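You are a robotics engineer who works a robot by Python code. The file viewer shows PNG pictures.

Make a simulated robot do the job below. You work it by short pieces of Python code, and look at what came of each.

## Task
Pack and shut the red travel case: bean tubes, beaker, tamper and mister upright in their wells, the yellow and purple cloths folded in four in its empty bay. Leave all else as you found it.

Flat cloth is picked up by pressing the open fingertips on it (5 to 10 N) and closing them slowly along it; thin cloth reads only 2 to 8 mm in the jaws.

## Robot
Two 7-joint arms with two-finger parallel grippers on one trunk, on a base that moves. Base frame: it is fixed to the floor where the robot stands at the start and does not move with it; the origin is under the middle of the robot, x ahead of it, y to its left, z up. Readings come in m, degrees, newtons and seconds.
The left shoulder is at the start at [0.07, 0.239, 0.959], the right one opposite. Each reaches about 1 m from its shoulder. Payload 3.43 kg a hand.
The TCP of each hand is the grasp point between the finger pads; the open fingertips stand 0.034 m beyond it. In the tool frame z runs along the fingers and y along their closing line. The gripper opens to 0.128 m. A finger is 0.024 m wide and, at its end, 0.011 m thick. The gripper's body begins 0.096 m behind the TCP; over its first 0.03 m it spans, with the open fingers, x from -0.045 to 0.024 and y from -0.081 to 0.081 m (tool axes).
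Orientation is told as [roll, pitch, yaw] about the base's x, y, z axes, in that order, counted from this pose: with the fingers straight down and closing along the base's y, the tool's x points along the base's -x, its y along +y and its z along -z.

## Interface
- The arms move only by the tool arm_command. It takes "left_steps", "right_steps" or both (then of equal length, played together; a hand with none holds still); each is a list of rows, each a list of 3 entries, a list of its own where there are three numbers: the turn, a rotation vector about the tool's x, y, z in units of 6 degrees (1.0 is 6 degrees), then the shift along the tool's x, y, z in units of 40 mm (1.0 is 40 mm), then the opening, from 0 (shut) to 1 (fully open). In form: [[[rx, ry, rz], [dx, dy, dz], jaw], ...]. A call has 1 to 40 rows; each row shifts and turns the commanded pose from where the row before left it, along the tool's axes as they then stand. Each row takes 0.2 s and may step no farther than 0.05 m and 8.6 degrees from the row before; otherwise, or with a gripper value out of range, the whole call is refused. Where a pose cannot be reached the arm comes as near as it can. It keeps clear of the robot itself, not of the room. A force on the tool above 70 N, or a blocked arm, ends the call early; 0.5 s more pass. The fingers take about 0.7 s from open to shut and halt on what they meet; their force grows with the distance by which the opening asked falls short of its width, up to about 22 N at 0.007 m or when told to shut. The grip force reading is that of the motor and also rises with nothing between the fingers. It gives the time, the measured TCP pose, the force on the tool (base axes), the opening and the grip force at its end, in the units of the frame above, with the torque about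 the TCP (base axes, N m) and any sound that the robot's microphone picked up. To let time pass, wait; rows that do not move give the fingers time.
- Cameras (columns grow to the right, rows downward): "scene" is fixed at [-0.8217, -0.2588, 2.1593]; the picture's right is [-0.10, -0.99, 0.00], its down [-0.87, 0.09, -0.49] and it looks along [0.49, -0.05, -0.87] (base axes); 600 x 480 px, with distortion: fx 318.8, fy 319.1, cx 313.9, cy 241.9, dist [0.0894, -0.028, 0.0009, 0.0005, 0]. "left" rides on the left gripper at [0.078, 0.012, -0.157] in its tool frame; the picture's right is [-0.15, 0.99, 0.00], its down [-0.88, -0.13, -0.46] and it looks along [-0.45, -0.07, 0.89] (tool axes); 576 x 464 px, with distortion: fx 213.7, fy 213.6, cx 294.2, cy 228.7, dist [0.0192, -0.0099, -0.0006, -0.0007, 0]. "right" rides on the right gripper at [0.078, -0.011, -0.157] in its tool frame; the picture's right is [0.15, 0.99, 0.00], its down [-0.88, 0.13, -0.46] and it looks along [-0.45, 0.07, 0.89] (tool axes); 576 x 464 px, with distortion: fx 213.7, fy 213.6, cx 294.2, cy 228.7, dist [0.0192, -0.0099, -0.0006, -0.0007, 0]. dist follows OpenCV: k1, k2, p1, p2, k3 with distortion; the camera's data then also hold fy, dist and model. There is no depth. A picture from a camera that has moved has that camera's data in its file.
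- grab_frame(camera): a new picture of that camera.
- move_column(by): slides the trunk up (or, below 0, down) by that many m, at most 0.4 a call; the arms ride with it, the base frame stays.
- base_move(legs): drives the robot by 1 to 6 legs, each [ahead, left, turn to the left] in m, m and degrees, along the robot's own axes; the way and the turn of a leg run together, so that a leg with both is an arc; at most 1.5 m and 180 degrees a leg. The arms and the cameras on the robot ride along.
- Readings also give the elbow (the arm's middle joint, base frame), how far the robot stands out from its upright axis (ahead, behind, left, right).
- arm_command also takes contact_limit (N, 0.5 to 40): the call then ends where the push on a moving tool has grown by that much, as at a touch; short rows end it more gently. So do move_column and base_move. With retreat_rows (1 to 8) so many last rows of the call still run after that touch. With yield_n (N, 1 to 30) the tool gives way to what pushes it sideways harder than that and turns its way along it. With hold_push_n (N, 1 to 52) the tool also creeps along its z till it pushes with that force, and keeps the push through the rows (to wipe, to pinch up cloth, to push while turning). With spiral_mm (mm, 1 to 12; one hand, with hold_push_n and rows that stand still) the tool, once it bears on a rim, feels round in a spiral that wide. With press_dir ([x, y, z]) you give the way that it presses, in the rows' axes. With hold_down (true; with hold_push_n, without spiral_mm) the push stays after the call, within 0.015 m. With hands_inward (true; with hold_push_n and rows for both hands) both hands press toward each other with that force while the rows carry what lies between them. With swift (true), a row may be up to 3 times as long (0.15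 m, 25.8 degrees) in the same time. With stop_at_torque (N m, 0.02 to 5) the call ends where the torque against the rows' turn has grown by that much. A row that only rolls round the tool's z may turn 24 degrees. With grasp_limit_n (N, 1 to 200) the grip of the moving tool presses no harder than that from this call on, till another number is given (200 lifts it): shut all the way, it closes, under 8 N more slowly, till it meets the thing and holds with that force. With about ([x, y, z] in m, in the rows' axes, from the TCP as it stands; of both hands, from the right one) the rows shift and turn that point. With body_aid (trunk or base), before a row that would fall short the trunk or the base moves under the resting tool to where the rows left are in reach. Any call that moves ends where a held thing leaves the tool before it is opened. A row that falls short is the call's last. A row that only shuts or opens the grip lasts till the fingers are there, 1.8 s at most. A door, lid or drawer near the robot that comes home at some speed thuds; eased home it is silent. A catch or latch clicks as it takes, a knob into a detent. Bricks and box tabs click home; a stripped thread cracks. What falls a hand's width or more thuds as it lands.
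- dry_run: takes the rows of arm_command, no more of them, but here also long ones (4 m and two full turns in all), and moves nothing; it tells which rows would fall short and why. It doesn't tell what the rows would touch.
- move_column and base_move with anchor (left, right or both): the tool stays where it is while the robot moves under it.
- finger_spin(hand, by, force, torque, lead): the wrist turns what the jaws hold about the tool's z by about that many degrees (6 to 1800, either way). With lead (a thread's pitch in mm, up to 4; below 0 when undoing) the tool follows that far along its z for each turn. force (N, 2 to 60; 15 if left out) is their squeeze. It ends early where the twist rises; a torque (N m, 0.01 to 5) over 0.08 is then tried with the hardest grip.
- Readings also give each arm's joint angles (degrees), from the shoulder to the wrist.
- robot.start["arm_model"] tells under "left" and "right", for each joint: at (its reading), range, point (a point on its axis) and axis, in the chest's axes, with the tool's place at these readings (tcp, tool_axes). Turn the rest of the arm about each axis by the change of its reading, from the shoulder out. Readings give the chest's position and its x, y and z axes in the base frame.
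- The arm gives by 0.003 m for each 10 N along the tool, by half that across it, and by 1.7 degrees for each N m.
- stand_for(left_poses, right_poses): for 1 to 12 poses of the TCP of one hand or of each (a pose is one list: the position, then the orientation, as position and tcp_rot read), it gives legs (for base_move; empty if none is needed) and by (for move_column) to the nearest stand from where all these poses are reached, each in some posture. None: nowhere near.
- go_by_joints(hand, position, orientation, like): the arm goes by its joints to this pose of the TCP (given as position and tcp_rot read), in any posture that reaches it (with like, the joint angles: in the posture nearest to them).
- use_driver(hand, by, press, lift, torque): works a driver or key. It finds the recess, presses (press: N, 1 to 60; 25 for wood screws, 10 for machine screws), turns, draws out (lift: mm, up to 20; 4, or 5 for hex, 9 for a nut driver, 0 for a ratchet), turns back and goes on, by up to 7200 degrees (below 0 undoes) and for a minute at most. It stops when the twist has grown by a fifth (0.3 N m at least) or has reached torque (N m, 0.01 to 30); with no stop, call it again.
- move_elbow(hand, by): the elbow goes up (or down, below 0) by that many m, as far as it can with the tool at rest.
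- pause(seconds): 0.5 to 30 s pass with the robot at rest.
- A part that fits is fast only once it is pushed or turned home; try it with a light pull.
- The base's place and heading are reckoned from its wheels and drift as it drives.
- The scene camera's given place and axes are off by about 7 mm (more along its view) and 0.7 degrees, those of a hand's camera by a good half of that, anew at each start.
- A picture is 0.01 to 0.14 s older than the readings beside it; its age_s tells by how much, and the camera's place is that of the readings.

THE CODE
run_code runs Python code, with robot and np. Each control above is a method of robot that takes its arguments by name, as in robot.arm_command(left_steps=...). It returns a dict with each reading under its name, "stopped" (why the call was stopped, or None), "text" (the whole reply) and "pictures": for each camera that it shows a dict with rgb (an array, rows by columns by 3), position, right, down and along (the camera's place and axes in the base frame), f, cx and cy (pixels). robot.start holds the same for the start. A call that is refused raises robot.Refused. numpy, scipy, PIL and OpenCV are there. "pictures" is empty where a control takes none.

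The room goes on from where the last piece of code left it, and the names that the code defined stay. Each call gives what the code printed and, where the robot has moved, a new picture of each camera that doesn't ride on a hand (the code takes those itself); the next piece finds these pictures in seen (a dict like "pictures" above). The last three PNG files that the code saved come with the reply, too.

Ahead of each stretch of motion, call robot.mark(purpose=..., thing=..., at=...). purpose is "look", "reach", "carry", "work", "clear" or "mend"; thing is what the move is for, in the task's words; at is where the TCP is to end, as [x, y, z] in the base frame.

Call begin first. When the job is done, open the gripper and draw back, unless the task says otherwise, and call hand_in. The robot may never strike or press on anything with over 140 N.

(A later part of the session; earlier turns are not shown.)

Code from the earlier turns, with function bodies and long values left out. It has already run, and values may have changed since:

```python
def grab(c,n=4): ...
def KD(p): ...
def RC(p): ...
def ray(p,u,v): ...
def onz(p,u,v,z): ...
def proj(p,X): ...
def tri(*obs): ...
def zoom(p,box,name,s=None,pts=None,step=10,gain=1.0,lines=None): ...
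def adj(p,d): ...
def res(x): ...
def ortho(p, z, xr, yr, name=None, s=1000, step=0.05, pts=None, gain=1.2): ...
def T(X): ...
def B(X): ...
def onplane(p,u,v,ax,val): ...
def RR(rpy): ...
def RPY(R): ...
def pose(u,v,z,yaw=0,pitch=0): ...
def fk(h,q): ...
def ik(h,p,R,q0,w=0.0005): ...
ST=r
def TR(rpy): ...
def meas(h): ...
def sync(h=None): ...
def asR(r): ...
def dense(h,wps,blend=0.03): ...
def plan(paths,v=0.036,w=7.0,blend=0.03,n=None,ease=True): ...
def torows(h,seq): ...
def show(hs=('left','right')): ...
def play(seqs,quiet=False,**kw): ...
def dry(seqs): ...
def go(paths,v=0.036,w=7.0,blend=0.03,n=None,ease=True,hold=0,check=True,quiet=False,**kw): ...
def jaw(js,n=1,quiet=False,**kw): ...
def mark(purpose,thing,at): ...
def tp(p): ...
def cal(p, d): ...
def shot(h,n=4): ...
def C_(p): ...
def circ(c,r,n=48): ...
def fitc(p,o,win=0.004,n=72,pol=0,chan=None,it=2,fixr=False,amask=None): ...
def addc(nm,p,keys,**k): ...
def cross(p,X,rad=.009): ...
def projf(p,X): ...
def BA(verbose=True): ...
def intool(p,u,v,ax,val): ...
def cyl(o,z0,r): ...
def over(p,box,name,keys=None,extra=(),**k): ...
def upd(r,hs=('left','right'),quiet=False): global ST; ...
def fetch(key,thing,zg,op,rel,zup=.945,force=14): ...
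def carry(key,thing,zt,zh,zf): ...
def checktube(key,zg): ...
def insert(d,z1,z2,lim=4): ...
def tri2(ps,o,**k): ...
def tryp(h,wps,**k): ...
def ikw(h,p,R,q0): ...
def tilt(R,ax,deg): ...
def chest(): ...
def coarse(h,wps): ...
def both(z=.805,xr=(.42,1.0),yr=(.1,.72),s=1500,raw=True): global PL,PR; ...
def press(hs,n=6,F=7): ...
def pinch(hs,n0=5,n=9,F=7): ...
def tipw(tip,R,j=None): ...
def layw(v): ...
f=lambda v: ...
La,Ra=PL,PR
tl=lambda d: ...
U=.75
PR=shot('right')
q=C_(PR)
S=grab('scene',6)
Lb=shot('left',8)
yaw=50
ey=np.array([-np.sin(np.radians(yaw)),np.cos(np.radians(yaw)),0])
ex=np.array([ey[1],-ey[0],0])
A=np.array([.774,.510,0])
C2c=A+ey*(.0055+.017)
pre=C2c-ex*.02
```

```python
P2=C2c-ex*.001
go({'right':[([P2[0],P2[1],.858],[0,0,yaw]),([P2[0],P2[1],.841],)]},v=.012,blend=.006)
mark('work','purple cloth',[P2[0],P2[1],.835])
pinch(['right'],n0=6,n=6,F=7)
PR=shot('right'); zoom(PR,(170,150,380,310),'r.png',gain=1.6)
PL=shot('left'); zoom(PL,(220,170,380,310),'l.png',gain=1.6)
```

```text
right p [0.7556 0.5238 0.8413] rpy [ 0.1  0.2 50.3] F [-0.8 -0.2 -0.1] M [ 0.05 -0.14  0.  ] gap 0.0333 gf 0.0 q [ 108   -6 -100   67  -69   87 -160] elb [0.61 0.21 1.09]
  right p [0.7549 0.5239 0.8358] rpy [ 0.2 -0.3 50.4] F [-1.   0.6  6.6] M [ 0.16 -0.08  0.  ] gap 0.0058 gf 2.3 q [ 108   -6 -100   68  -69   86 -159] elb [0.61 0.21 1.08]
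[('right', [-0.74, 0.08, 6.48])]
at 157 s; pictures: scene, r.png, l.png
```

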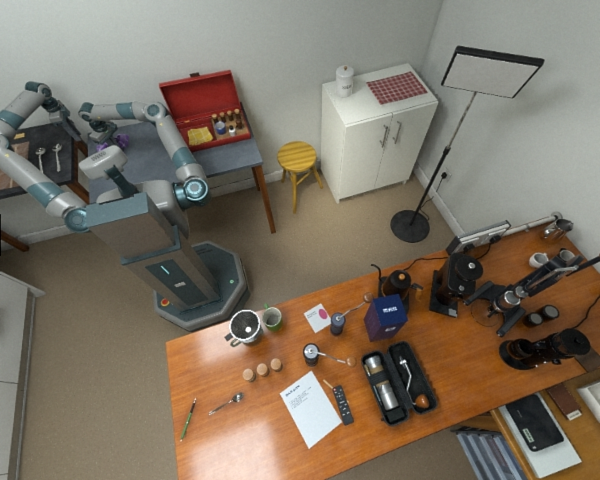

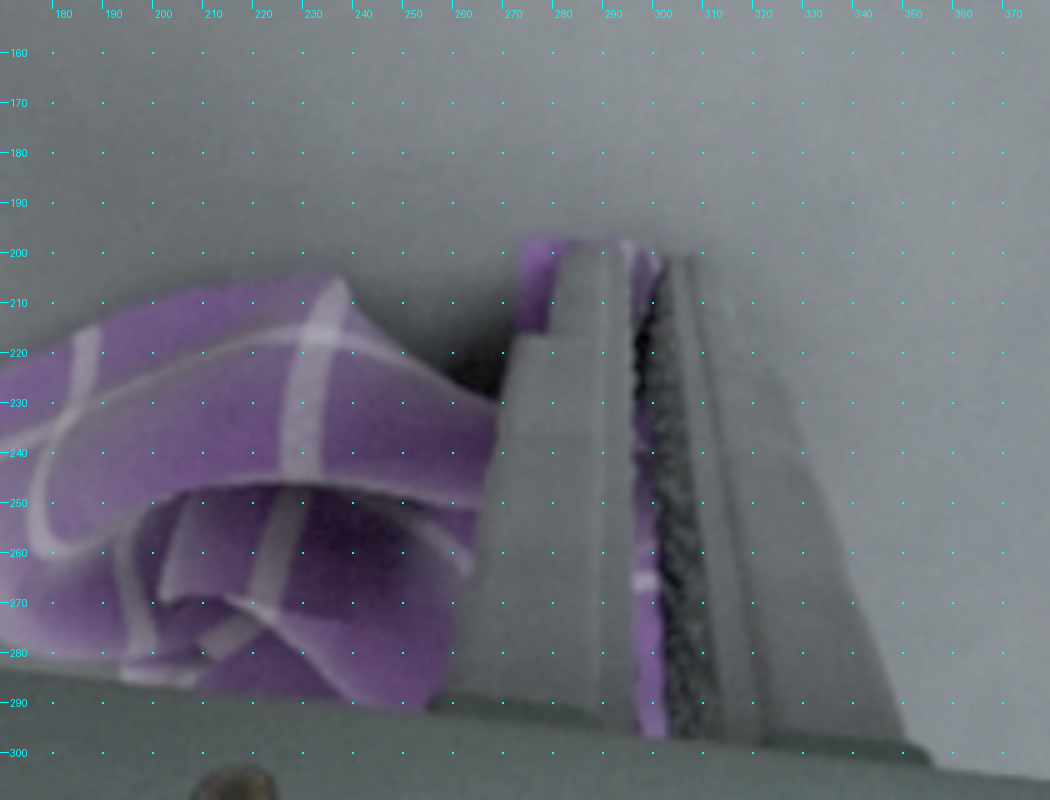

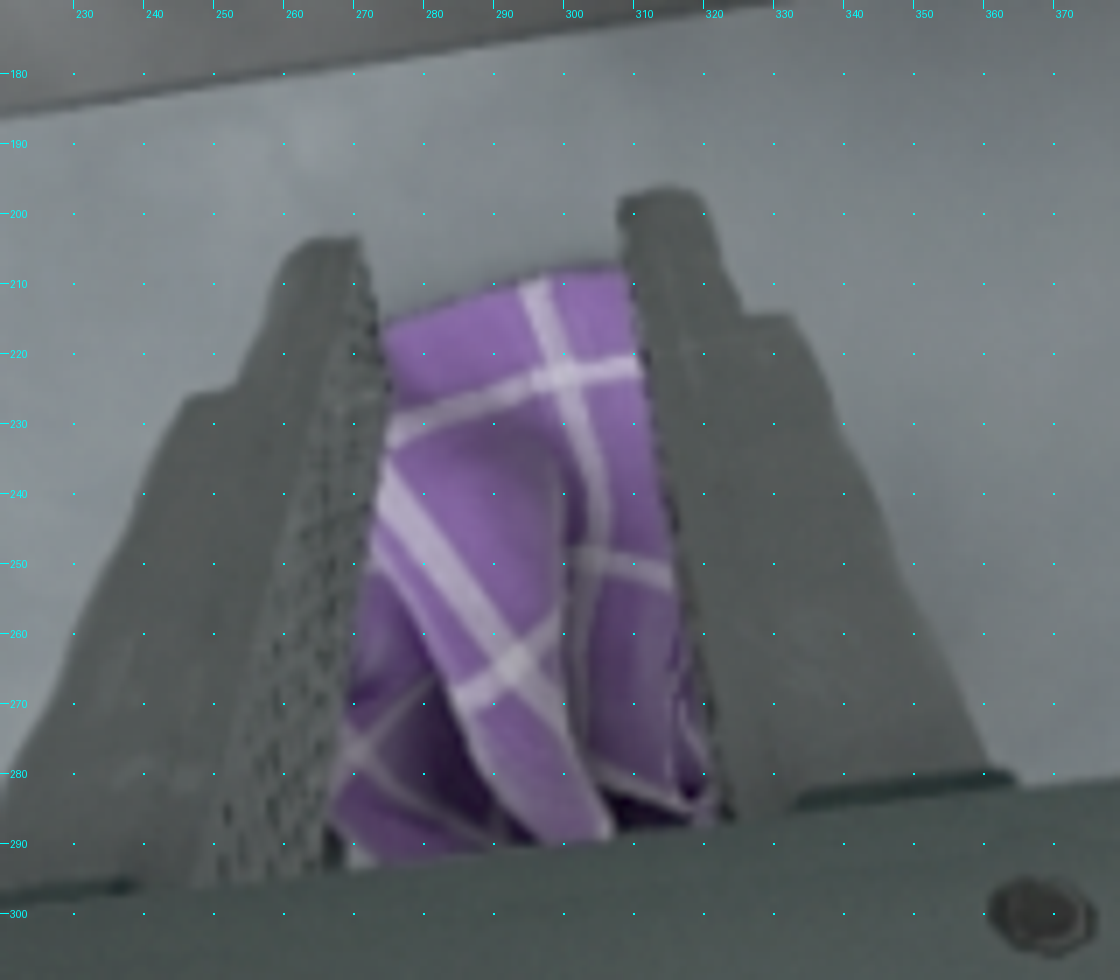

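```python
mark('reach','purple cloth',[.828,.627,.836])
Rr=tilt([0,0,12],[1,0,0],20)
go({'right':[tipw([.755,.522,.822],tilt([0,0,38],[1,0,0],10)),tipw([.756,.514,.835],Rr)],
    'left':[([.83,.655,.915],[0,0,-90]),([.828,.628,.875],)]},v=.015,w=6)
sync()
PL=shot('left'); ortho(C_(PL),.804,(.70,.92),(.44,.67),'l.png',s=4500,step=.01,gain=1.6,pts=[[.828+a,.627+b] for a in (-.028,-.017,.017,.028) for b in (-.012,.012)])
PR=shot('right'); zoom(PR,(170,120,460,310),'r.png',gain=1.6)
```

```text
right p [0.756  0.503  0.8634] rpy [19.1 -3.7 11.3] F [-0.4 -0.5  0.9] M [ 0.02 -0.09  0.  ] gap 0.0024 gf 22.1 q [ 108    8  -97   81  -65   70 -121] elb [0.62 0.11 1.09]
  left p [0.828  0.6282 0.875 ] rpy [  0.1  -0.1 -89.8] F [0.  0.5 0.3] M [-0.09  0.    0.01] gap 0.0333 gf 0.1 q [-63 146  67  80 113 -87 -48] elb [0.55 0.83 1.12]
at 160 s; pictures: scene, l.png, r.png
```

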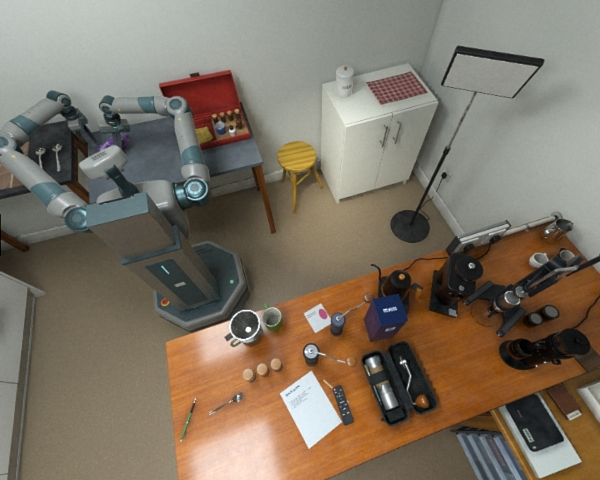

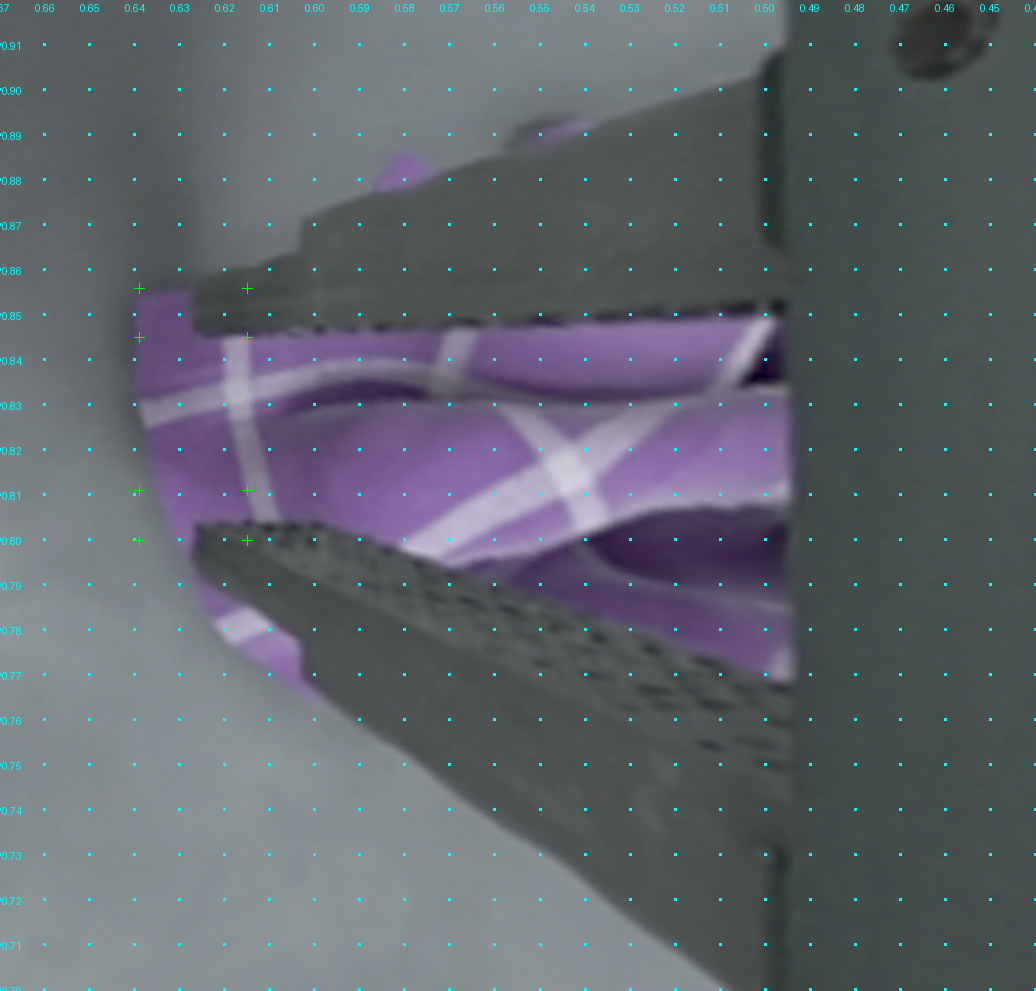

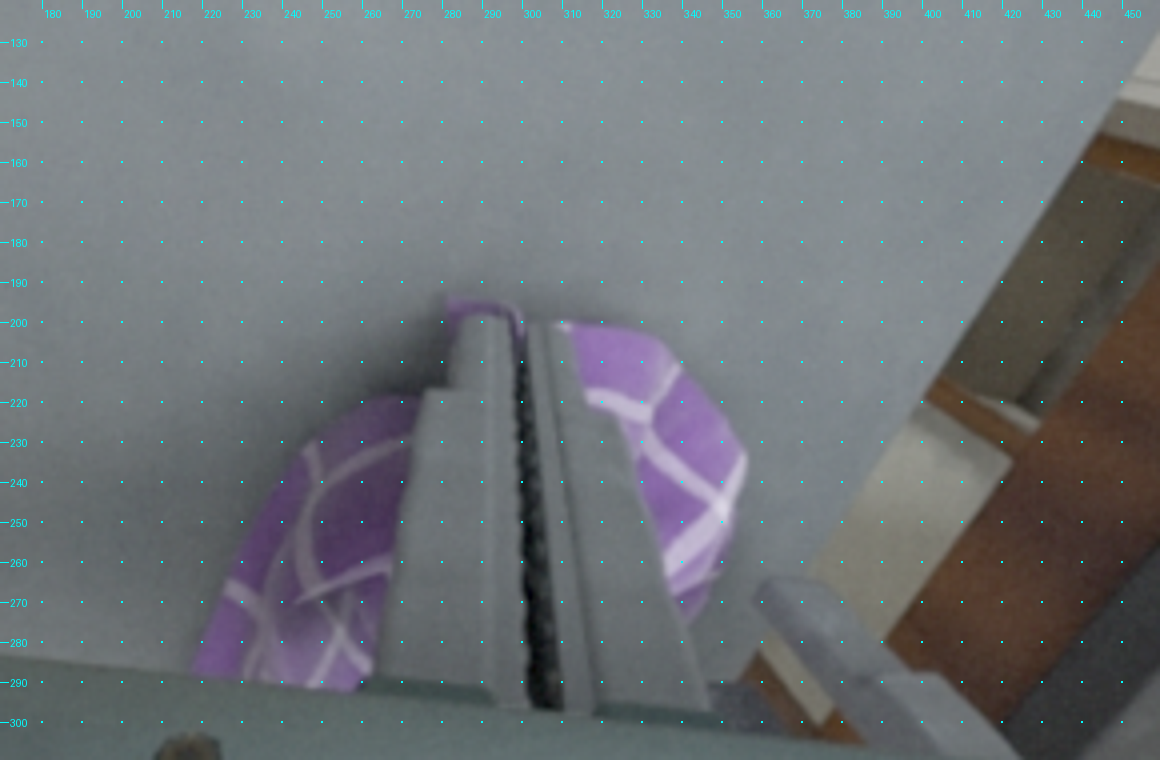

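```python
go({'left':[([.826,.624,.841],[0,0,-81])]},v=.02)
mark('work','purple cloth',[.826,.624,.835])
pinch(['left'],n0=6,n=6,F=7)
PL=shot('left'); zoom(PL,(200,150,400,310),'l.png',gain=1.6)
PR=shot('right'); zoom(PR,(170,120,460,310),'r.png',gain=1.6)
RL=tilt([0,0,0],[1,0,0],-10); RRt=tilt([0,0,0],[1,0,0],24)
up={'left':[tipw([.822,.622,.85],[0,0,-72]),tipw([.80,.60,.95],tilt([0,0,-30],[1,0,0],-7)),tipw([.79,.582,1.085],RL)],
    'right':[tipw([.76,.508,.86],tilt([0,0,10],[1,0,0],22)),tipw([.782,.465,.95],tilt([0,0,4],[1,0,0],24)),tipw([.79,.44,1.085],RRt)]}
dn={h:[tipw([.77,v,1.05],R),tipw([.66,v,.93],R),tipw([.56,v,.835],R),tipw([.51,v,.82],R)] for h,v,R in [('left',.582,RL),('right',.44,RRt)]}
print(dry({h:coarse(h,up[h]+dn[h]) for h in up}))
```

```text
left p [0.8256 0.6243 0.8409] rpy [  0.    0.1 -81.3] F [0.1 0.2 0.4] M [-0.03  0.02 -0.01] gap 0.0333 gf 0.2 q [-64 146  64  83 112 -83 -38] elb [0.55 0.83 1.11]
  left p [0.8256 0.6236 0.8357] rpy [  0.    0.2 -81.2] F [0.1 1.  7.5] M [-0.08 -0.01  0.  ] gap 0.0 gf 16.2 q [-64 146  64  83 112 -82 -38] elb [0.56 0.83 1.11]
[('left', [-0.39, 0.43, 6.58])]
left hand would fall short: row 3, 4 (row 3: joint 1, 2 at its end (1 is at the shoulder); short by 0.097 m and 21.0 degrees; another posture of the arm reaches the last pose; with body_aid the robot looks for a place from which the rows are in reach)
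at 168 s; pictures: scene, l.png, r.png
```

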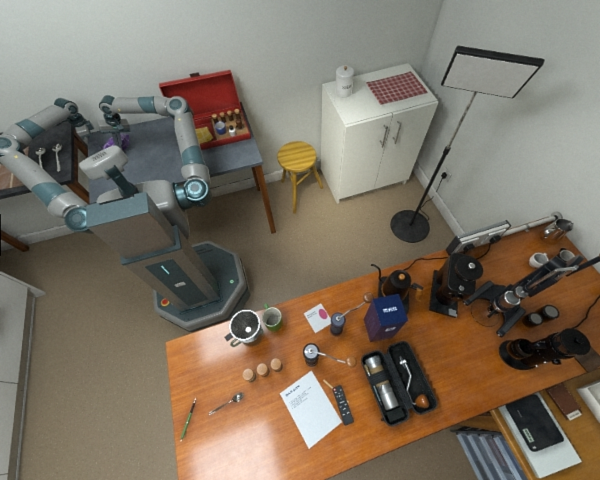

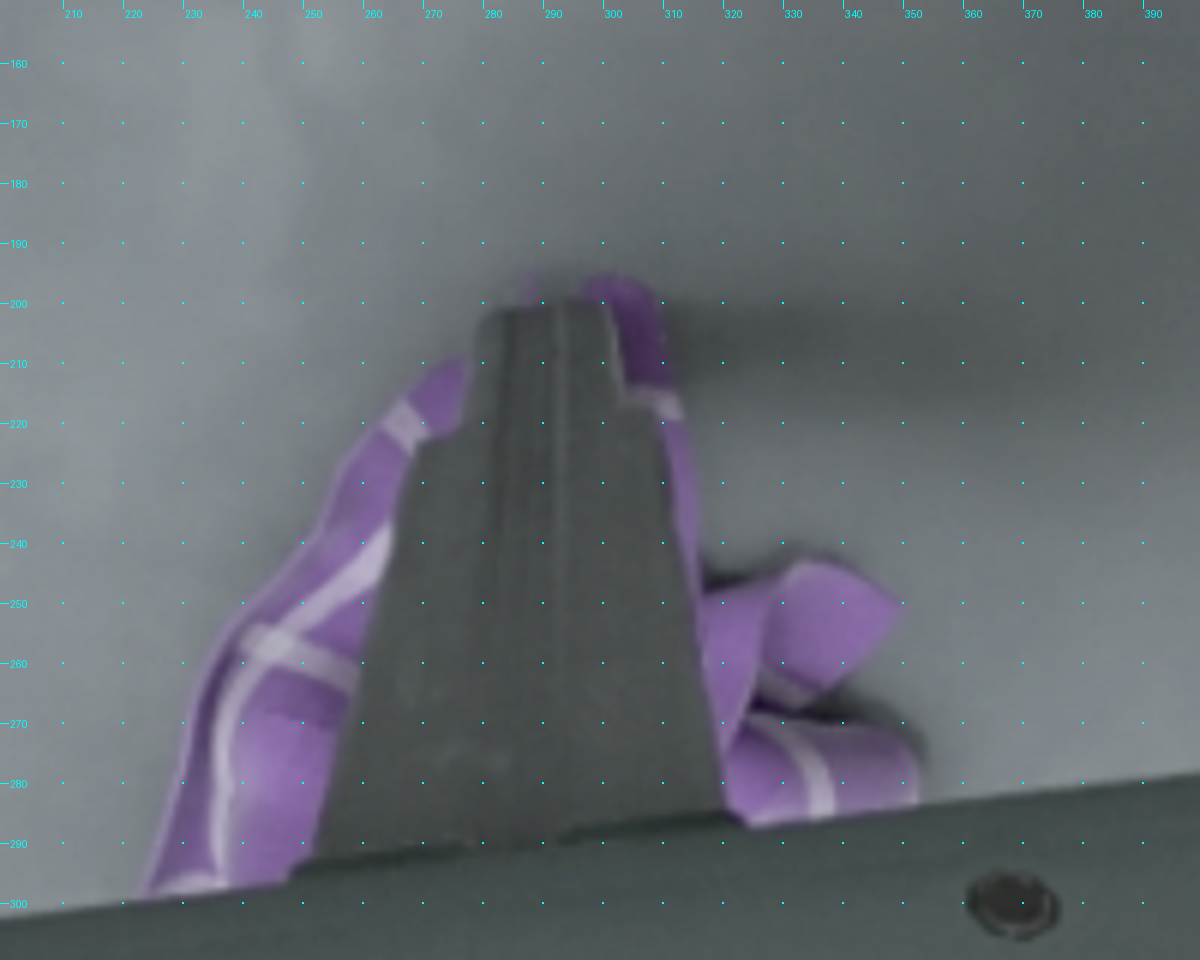

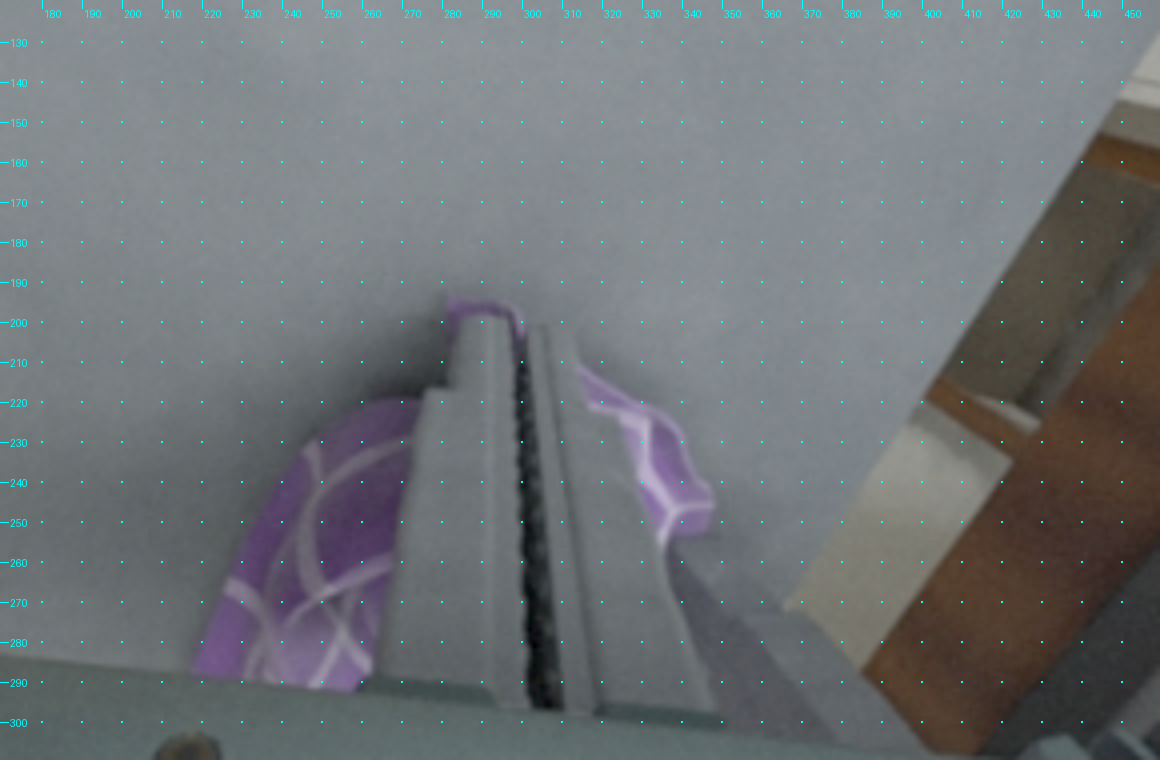

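```python
pt=lambda R,d:tilt(R,[0,1,0],-d)
for uu,pp in [(.78,20),(.76,20),(.74,15),(.78,30)]:
    up={'left':[tipw([.822,.622,.85],[0,0,-72]),tipw([.80,.60,.95],pt(tilt([0,0,-30],[1,0,0],-7),pp*.5)),tipw([uu,.585,1.085],pt(RL,pp))],
    'right':[tipw([.76,.508,.86],tilt([0,0,10],[1,0,0],22)),tipw([.778,.465,.95],pt(tilt([0,0,4],[1,0,0],24),pp*.5)),tipw([uu,.443,1.085],pt(RRt,pp))]}
    dn={h:[tipw([uu-.02,v,1.05],pt(R,pp)),tipw([.65,v,.93],pt(R,pp*.5)),tipw([.56,v,.835],R),tipw([.515,v,.82],R)] for h,v,R in [('left',.585,RL),('right',.443,RRt)]}
    print(uu,pp,dry({h:coarse(h,up[h]+dn[h]) for h in up}))
```

```text
0.78 20 every row is in reach
0.76 20 every row is in reach
0.74 15 every row is in reach
0.78 30 every row is in reach
at 168 s; pictures: scene
```

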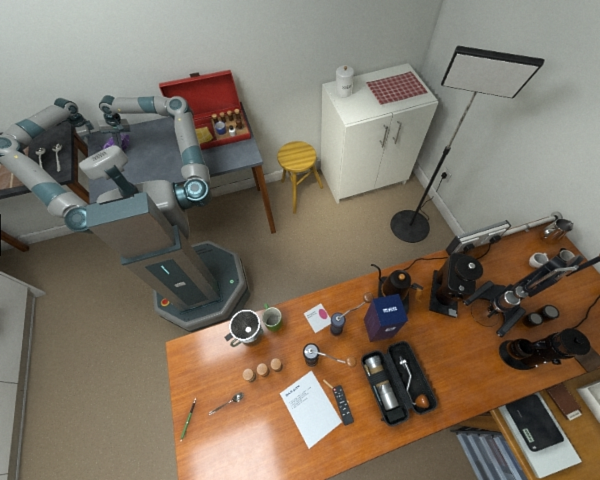

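```python
uu,pp=.78,20
up={'left':[tipw([.822,.622,.85],[0,0,-72]),tipw([.80,.60,.93],pt(tilt([0,0,-30],[1,0,0],-7),pp*.5)),tipw([uu,.585,1.085],pt(RL,pp))],
    'right':[tipw([.76,.508,.86],tilt([0,0,10],[1,0,0],22)),tipw([.778,.463,.93],pt(tilt([0,0,4],[1,0,0],24),pp*.5)),tipw([uu,.443,1.085],pt(RRt,pp))]}
mark('work','purple cloth',up['left'][-1][0])
go({h:up[h][:2] for h in up},v=.02,w=7)
sync()
both(); zoom(PL,(150,100,420,310),'l.png',gain=1.6); zoom(PR,(170,100,460,310),'r.png',gain=1.6)
```

```text
left p [0.7944 0.605  0.9605] rpy [ -1.3 -12.2 -30.5] F [0.2 0.1 0.4] M [0.01 0.03 0.  ] gap 0.0 gf 16.3 q [-50 142  64  91 118 -78  16] elb [0.5  0.86 1.17]
  right p [0.7719 0.4483 0.9607] rpy [ 23.4 -11.8   3.6] F [-0.4 -1.2  0.9] M [ 0.13 -0.07  0.02] gap 0.0024 gf 22.3 q [ 116   17  -94   88  -67   68 -116] elb [0.59 0.05 1.14]
at 171 s; pictures: scene, raw.png, l.png, r.png
```

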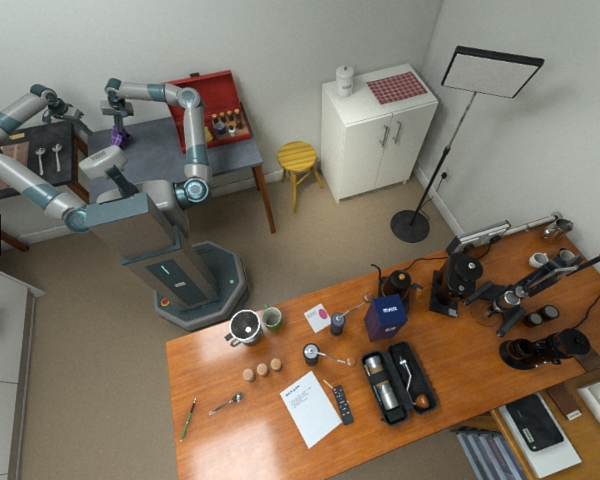

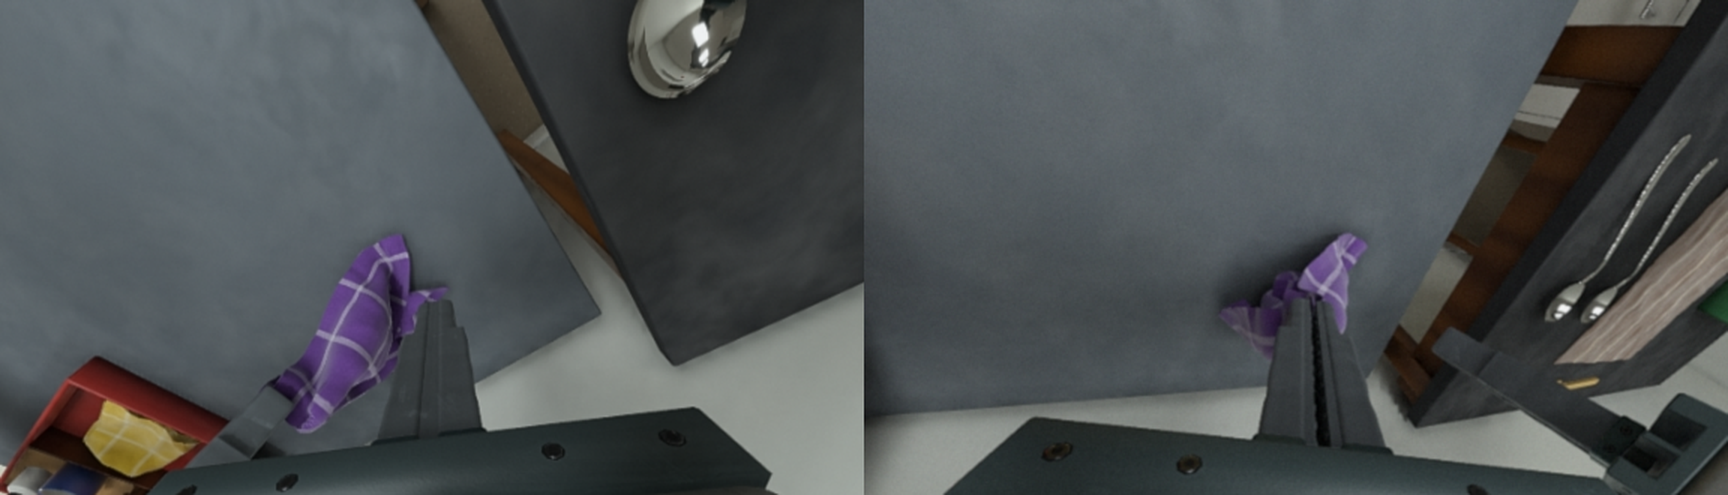

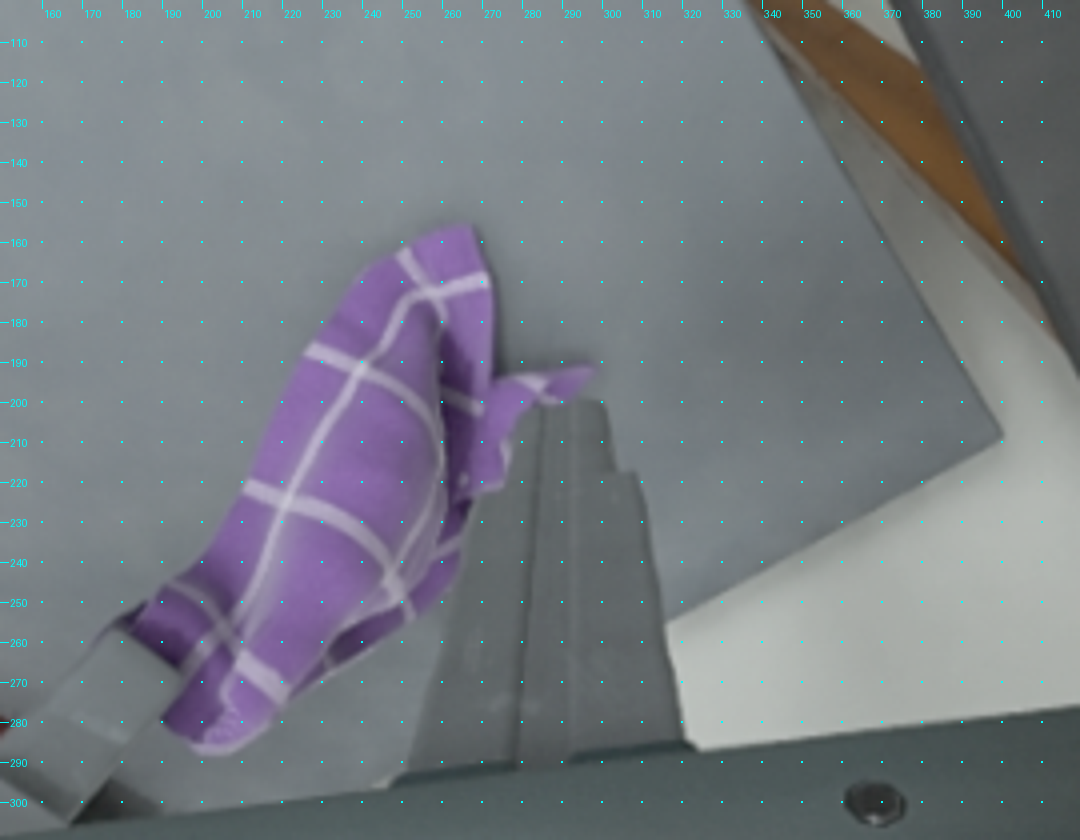

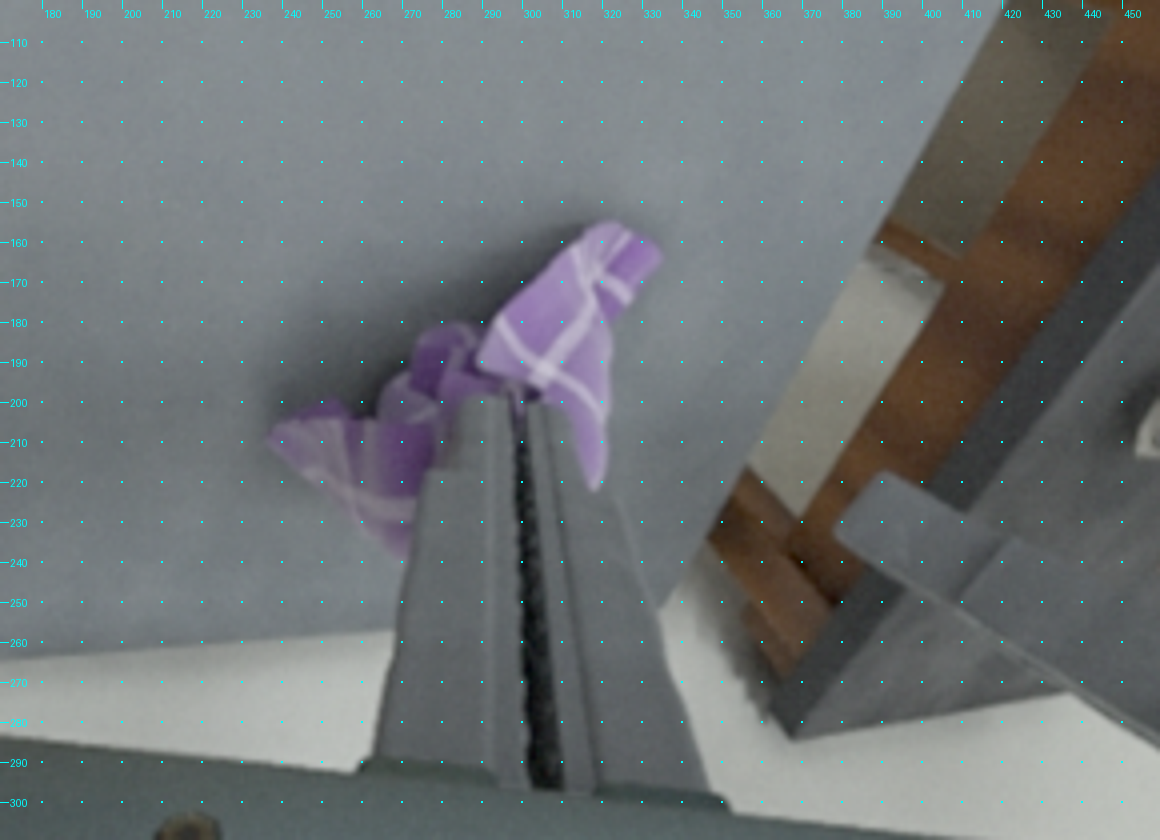

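```python
ortho(C_(PL),.804,(.68,.92),(.42,.66),'l.png',s=4200,step=.01,gain=1.6)
ortho(C_(PR),.804,(.68,.92),(.42,.66),'r.png',s=4200,step=.01,gain=1.6)
a,b=C_(PL),C_(PR)
for n,l,r in [('corner',(266.5,155.5),(335,163)),('x11',(257.5,172.5),(317,166.5)),('e1',(250,161.5),(323,156)),('s1',(271.5,169.5),(327,175)),('e2',(226,186.5),(294,178.5)),('x21',(239,192),(305,193))]:
    print(n,*tri((a,*l),(b,*r)))
print(a['position'],b['position'])
```

```text
corner [0.7715 0.5798 0.8031] [0.0, 0.0]
x11 [0.7817 0.5515 0.8012] [0.0002, 0.0002]
e1 [0.7639 0.5551 0.8012] [0.0007, 0.0007]
s1 [0.7908 0.572  0.8059] [0.0008, 0.0008]
e2 [0.7775 0.5066 0.8258] [0.0155, 0.0155]
x21 [0.7911 0.5219 0.8399] [0.0151, 0.0151]
[0.7099 0.6757 1.0973] [0.6762 0.3688 1.0755]
at 171 s; pictures: l.png, r.png
```

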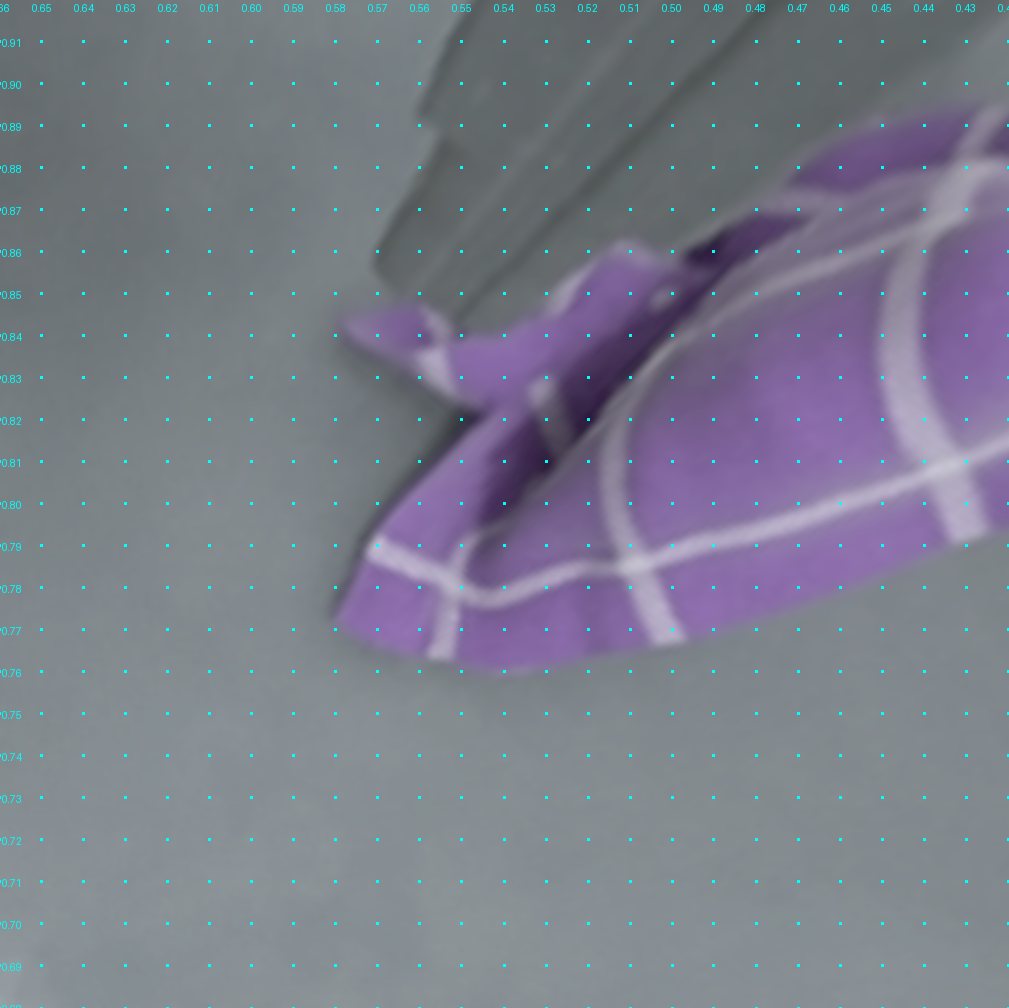

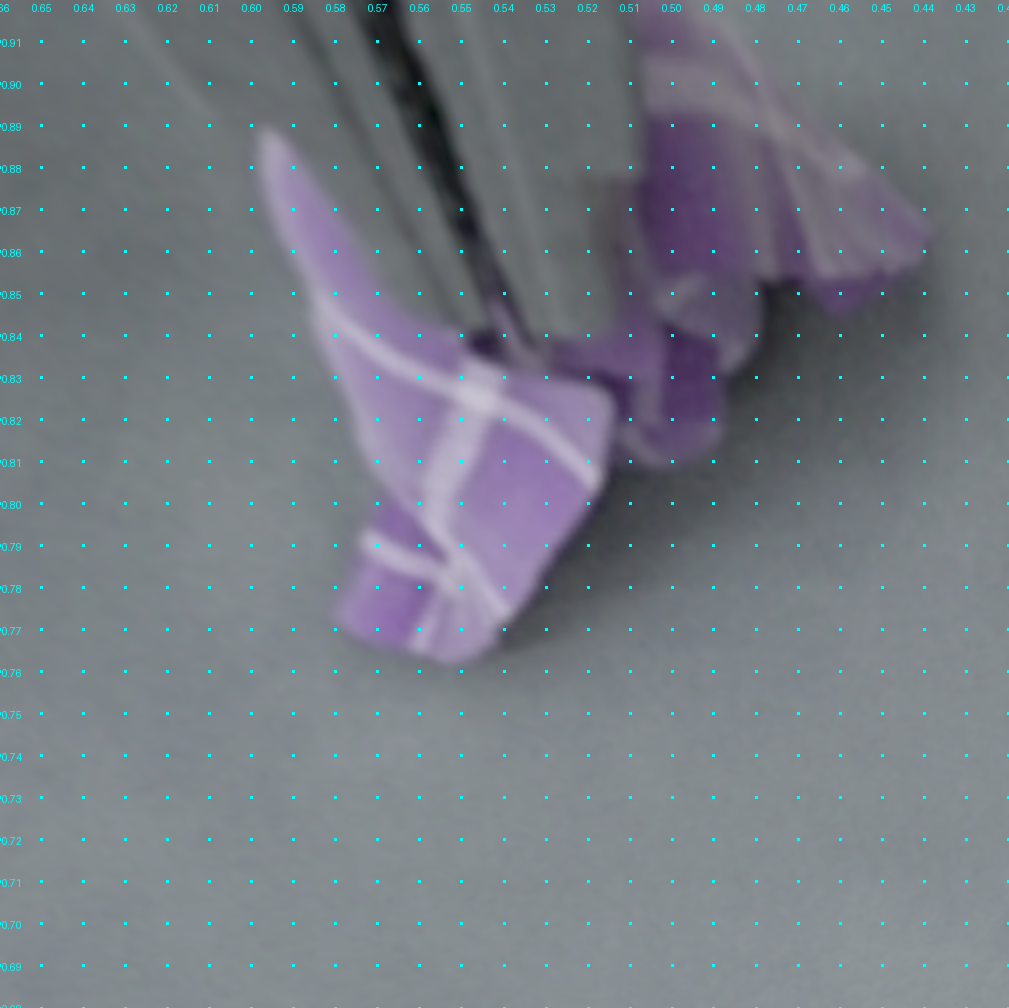

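```python
mark('mend','purple cloth',[.765,.56,.90])
go({'right':[tipw([.755,.43,.885],pt(RRt,5)),tipw([.735,.413,.83],RRt)],'left':[([.785,.60,.94],[0,0,-20],.03),([.775,.585,.915],[0,0,-10],.044)]},v=.018)
both(); 
ortho(C_(PL),.804,(.68,.92),(.39,.63),'l.png',s=4200,step=.01,gain=1.6)
ortho(C_(PR),.804,(.68,.92),(.39,.63),'r.png',s=4200,step=.01,gain=1.6)
print(C_(PL)['position'],C_(PR)['position'])
```

```text
right p [0.7351 0.399  0.8607] rpy [24.3 -0.1  0.1] F [-0.2 -0.3  1. ] M [ 0.   -0.04  0.04] gap 0.0024 gf 22.6 q [ 109   24  -98   97  -65   65 -111] elb [ 0.59 -0.01  1.08]
  left p [0.7751 0.5844 0.9154] rpy [ 0.2  0.1 -9.9] F [-0.6  0.1  0.3] M [-0.01 -0.09  0.  ] gap 0.0428 gf 0.0 q [-57 147  68  90 116 -88  41] elb [0.54 0.83 1.15]
[0.7014 0.6113 1.0723] [0.6597 0.3237 0.9928]
at 173 s; pictures: scene, raw.png, l.png, r.png
```

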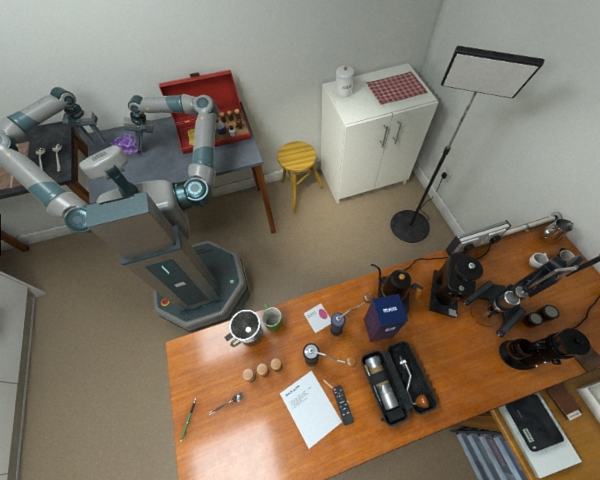

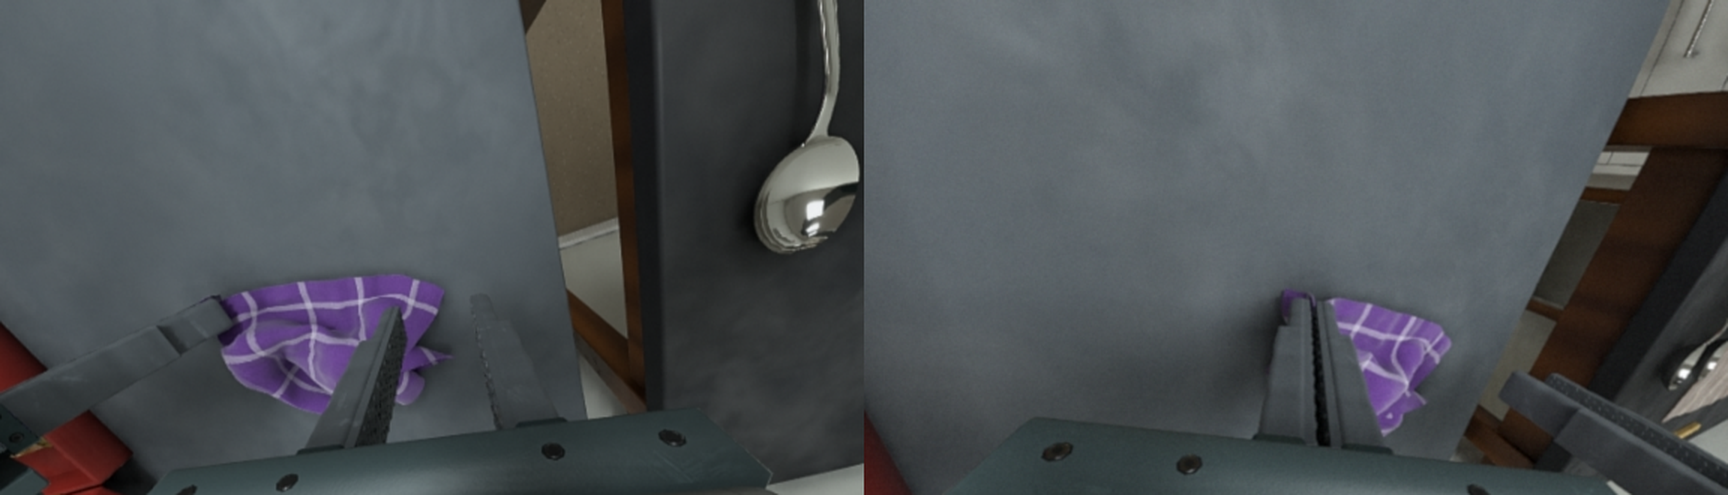

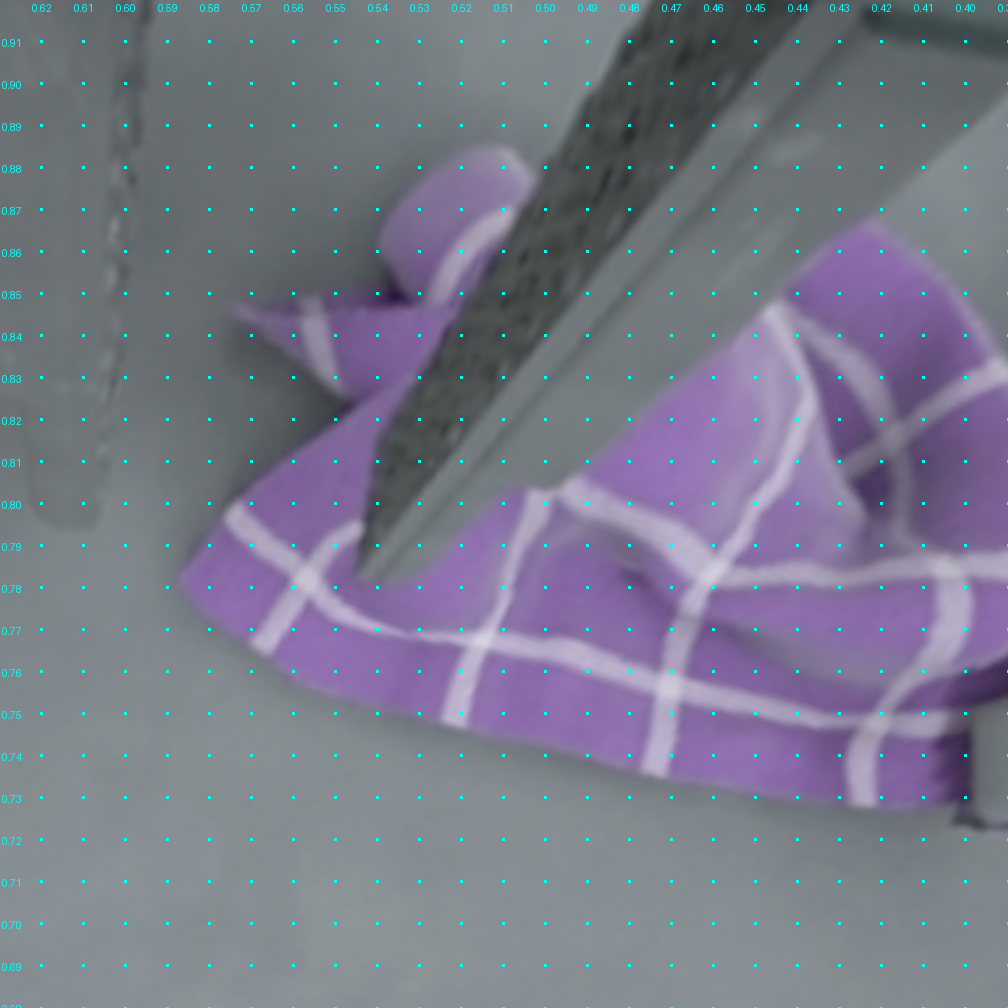

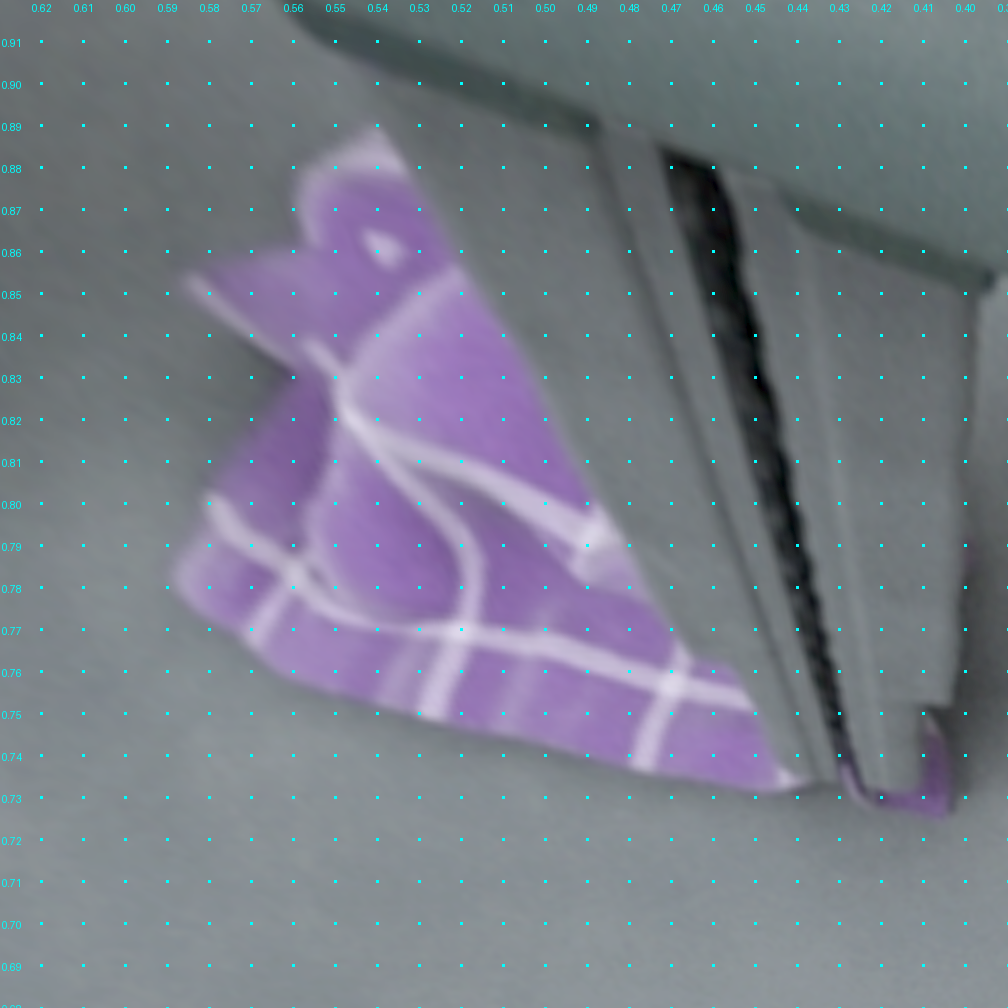

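```python
R35=tilt([0,0,0],[1,0,0],35)
pl={'right':[tipw([.736,.421,.825],tilt([0,0,0],[1,0,0],32)),tipw([.736,.425,.822],R35)],'left':[([.772,.548,.875],[0,0,-19],.046),([.771,.5455,.841],)]}
print(dry(plan(pl,v=.02,w=4)))
pl2={'right':pl['right']+[pl['right'][-1]],'left':pl['left']+[([.767,.535,.835],)]}
print(dry(plan(pl2,v=.02,w=4)))
q=ST['left_joint angles']
for p,R in [([.771,.5455,.841],[0,0,-19]),([.767,.535,.835],[0,0,-19]),([.605,.585,.835],[0,0,-90])]:
    print(ikw('left',p,R,q))
```

```text
left hand would fall short: row 3, 4 (row 3: joint 1, 2 at its end (1 is at the shoulder); short by 0.011 m and 2.0 degrees; another posture of the arm reaches the last pose; with body_aid the robot looks for a place from which the rows are in reach)
left hand would fall short: row 3, 4, 6 (row 3: joint 1, 2 at its end (1 is at the shoulder); short by 0.008 m and 1.0 degrees; another posture of the arm reaches the last pose; with body_aid the robot looks for a place from which the rows are in reach)
(array([-63.    , 144.    ,  68.2085,  99.2871, 109.8842, -74.2441,  39.2318]), np.float64(0.005794415305470319), np.float64(7.608420670805574), array([0.5456, 0.8431, 1.112 ]))
(array([-63.    , 144.    ,  67.7216, 101.0234, 109.4285, -71.7904,  40.7648]), np.float64(0.006944533916899269), np.float64(9.012900353521733), array([0.5457, 0.8432, 1.1118]))
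(array([-62.5372, 133.364 ,  75.6708, 126.8734, 108.4945, -83.878 , -12.6737]), np.float64(6.558442801845501e-07), np.float64(0.0016660863368059356), array([0.501 , 0.9059, 1.0966]))
at 173 s; pictures: scene
```

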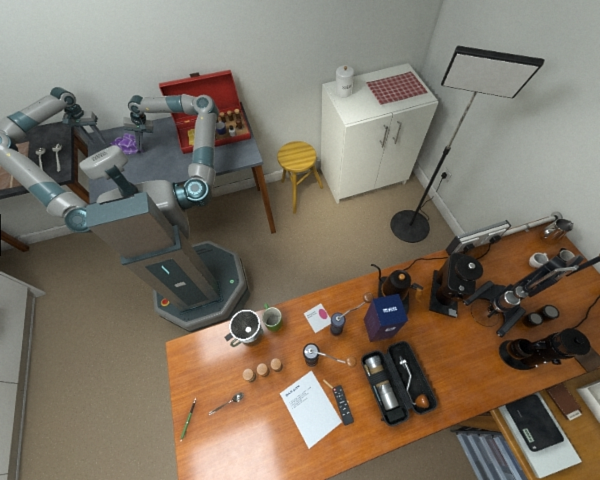

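```python
mark('mend','purple cloth',[.771,.5455,.841])
go({'right':pl['right'],'left':[([.773,.59,.90],[0,0,-15],.045),([.772,.597,.885],[0,0,-19],.046)]},v=.02,w=5)
r=robot.base_move(legs=[[0,-0.05,0]],anchor='right'); upd(r); sync()
PL=shot('left')
yaw=-19; ey=np.array([-np.sin(np.radians(yaw)),np.cos(np.radians(yaw)),0]); ex=np.array([ey[1],-ey[0],0]); cc=np.array([.771,.5455,0])
ortho(C_(PL),.804,(.68,.92),(.39,.63),'l.png',s=4200,step=.01,gain=1.6,pts=[cc+ey*a+ex*b for a in (-.034,-.023,.023,.034) for b in (-.012,.012)])
PR=shot('right'); ortho(C_(PR),.804,(.68,.92),(.39,.63),'r.png',s=4200,step=.01,gain=1.6,pts=[cc+ey*a+ex*b for a in (-.034,-.023,.023,.034) for b in (-.012,.012)])
```

```text
right p [0.736  0.4055 0.8499] rpy [35.   0.1 -0.1] F [-1.3 -1.3  1.4] M [ 0.06 -0.23 -0.1 ] gap 0.0024 gf 22.0 q [ 103   28  -95  100  -65   56 -113] elb [ 0.59 -0.04  1.04]
  left p [0.7721 0.5963 0.8853] rpy [  0.1   0.3 -18.8] F [-0.3 -0.1  0.6] M [ 0.04 -0.06  0.01] gap 0.0459 gf 0.0 q [-60 144  69  92 114 -87  33] elb [0.54 0.84 1.13]
  left p [0.7713 0.5475 0.8854] rpy [ -0.    0.3 -18.7] F [0.  0.  0.3] M [ 0.01 -0.    0.01] gap 0.0459 gf 0.0 q [-60 144  69  92 114 -87  33] elb [0.54 0.79 1.13]
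  right p [0.7359 0.4069 0.8499] rpy [35.   0.1 -0.1] F [-1.  -1.7  1.2] M [ 0.12 -0.2  -0.09] gap 0.0024 gf 21.8 q [ 103   22  -95   97  -67   55 -110] elb [ 0.61 -0.04  1.05]
at 176 s; pictures: scene, l.png, r.png
```

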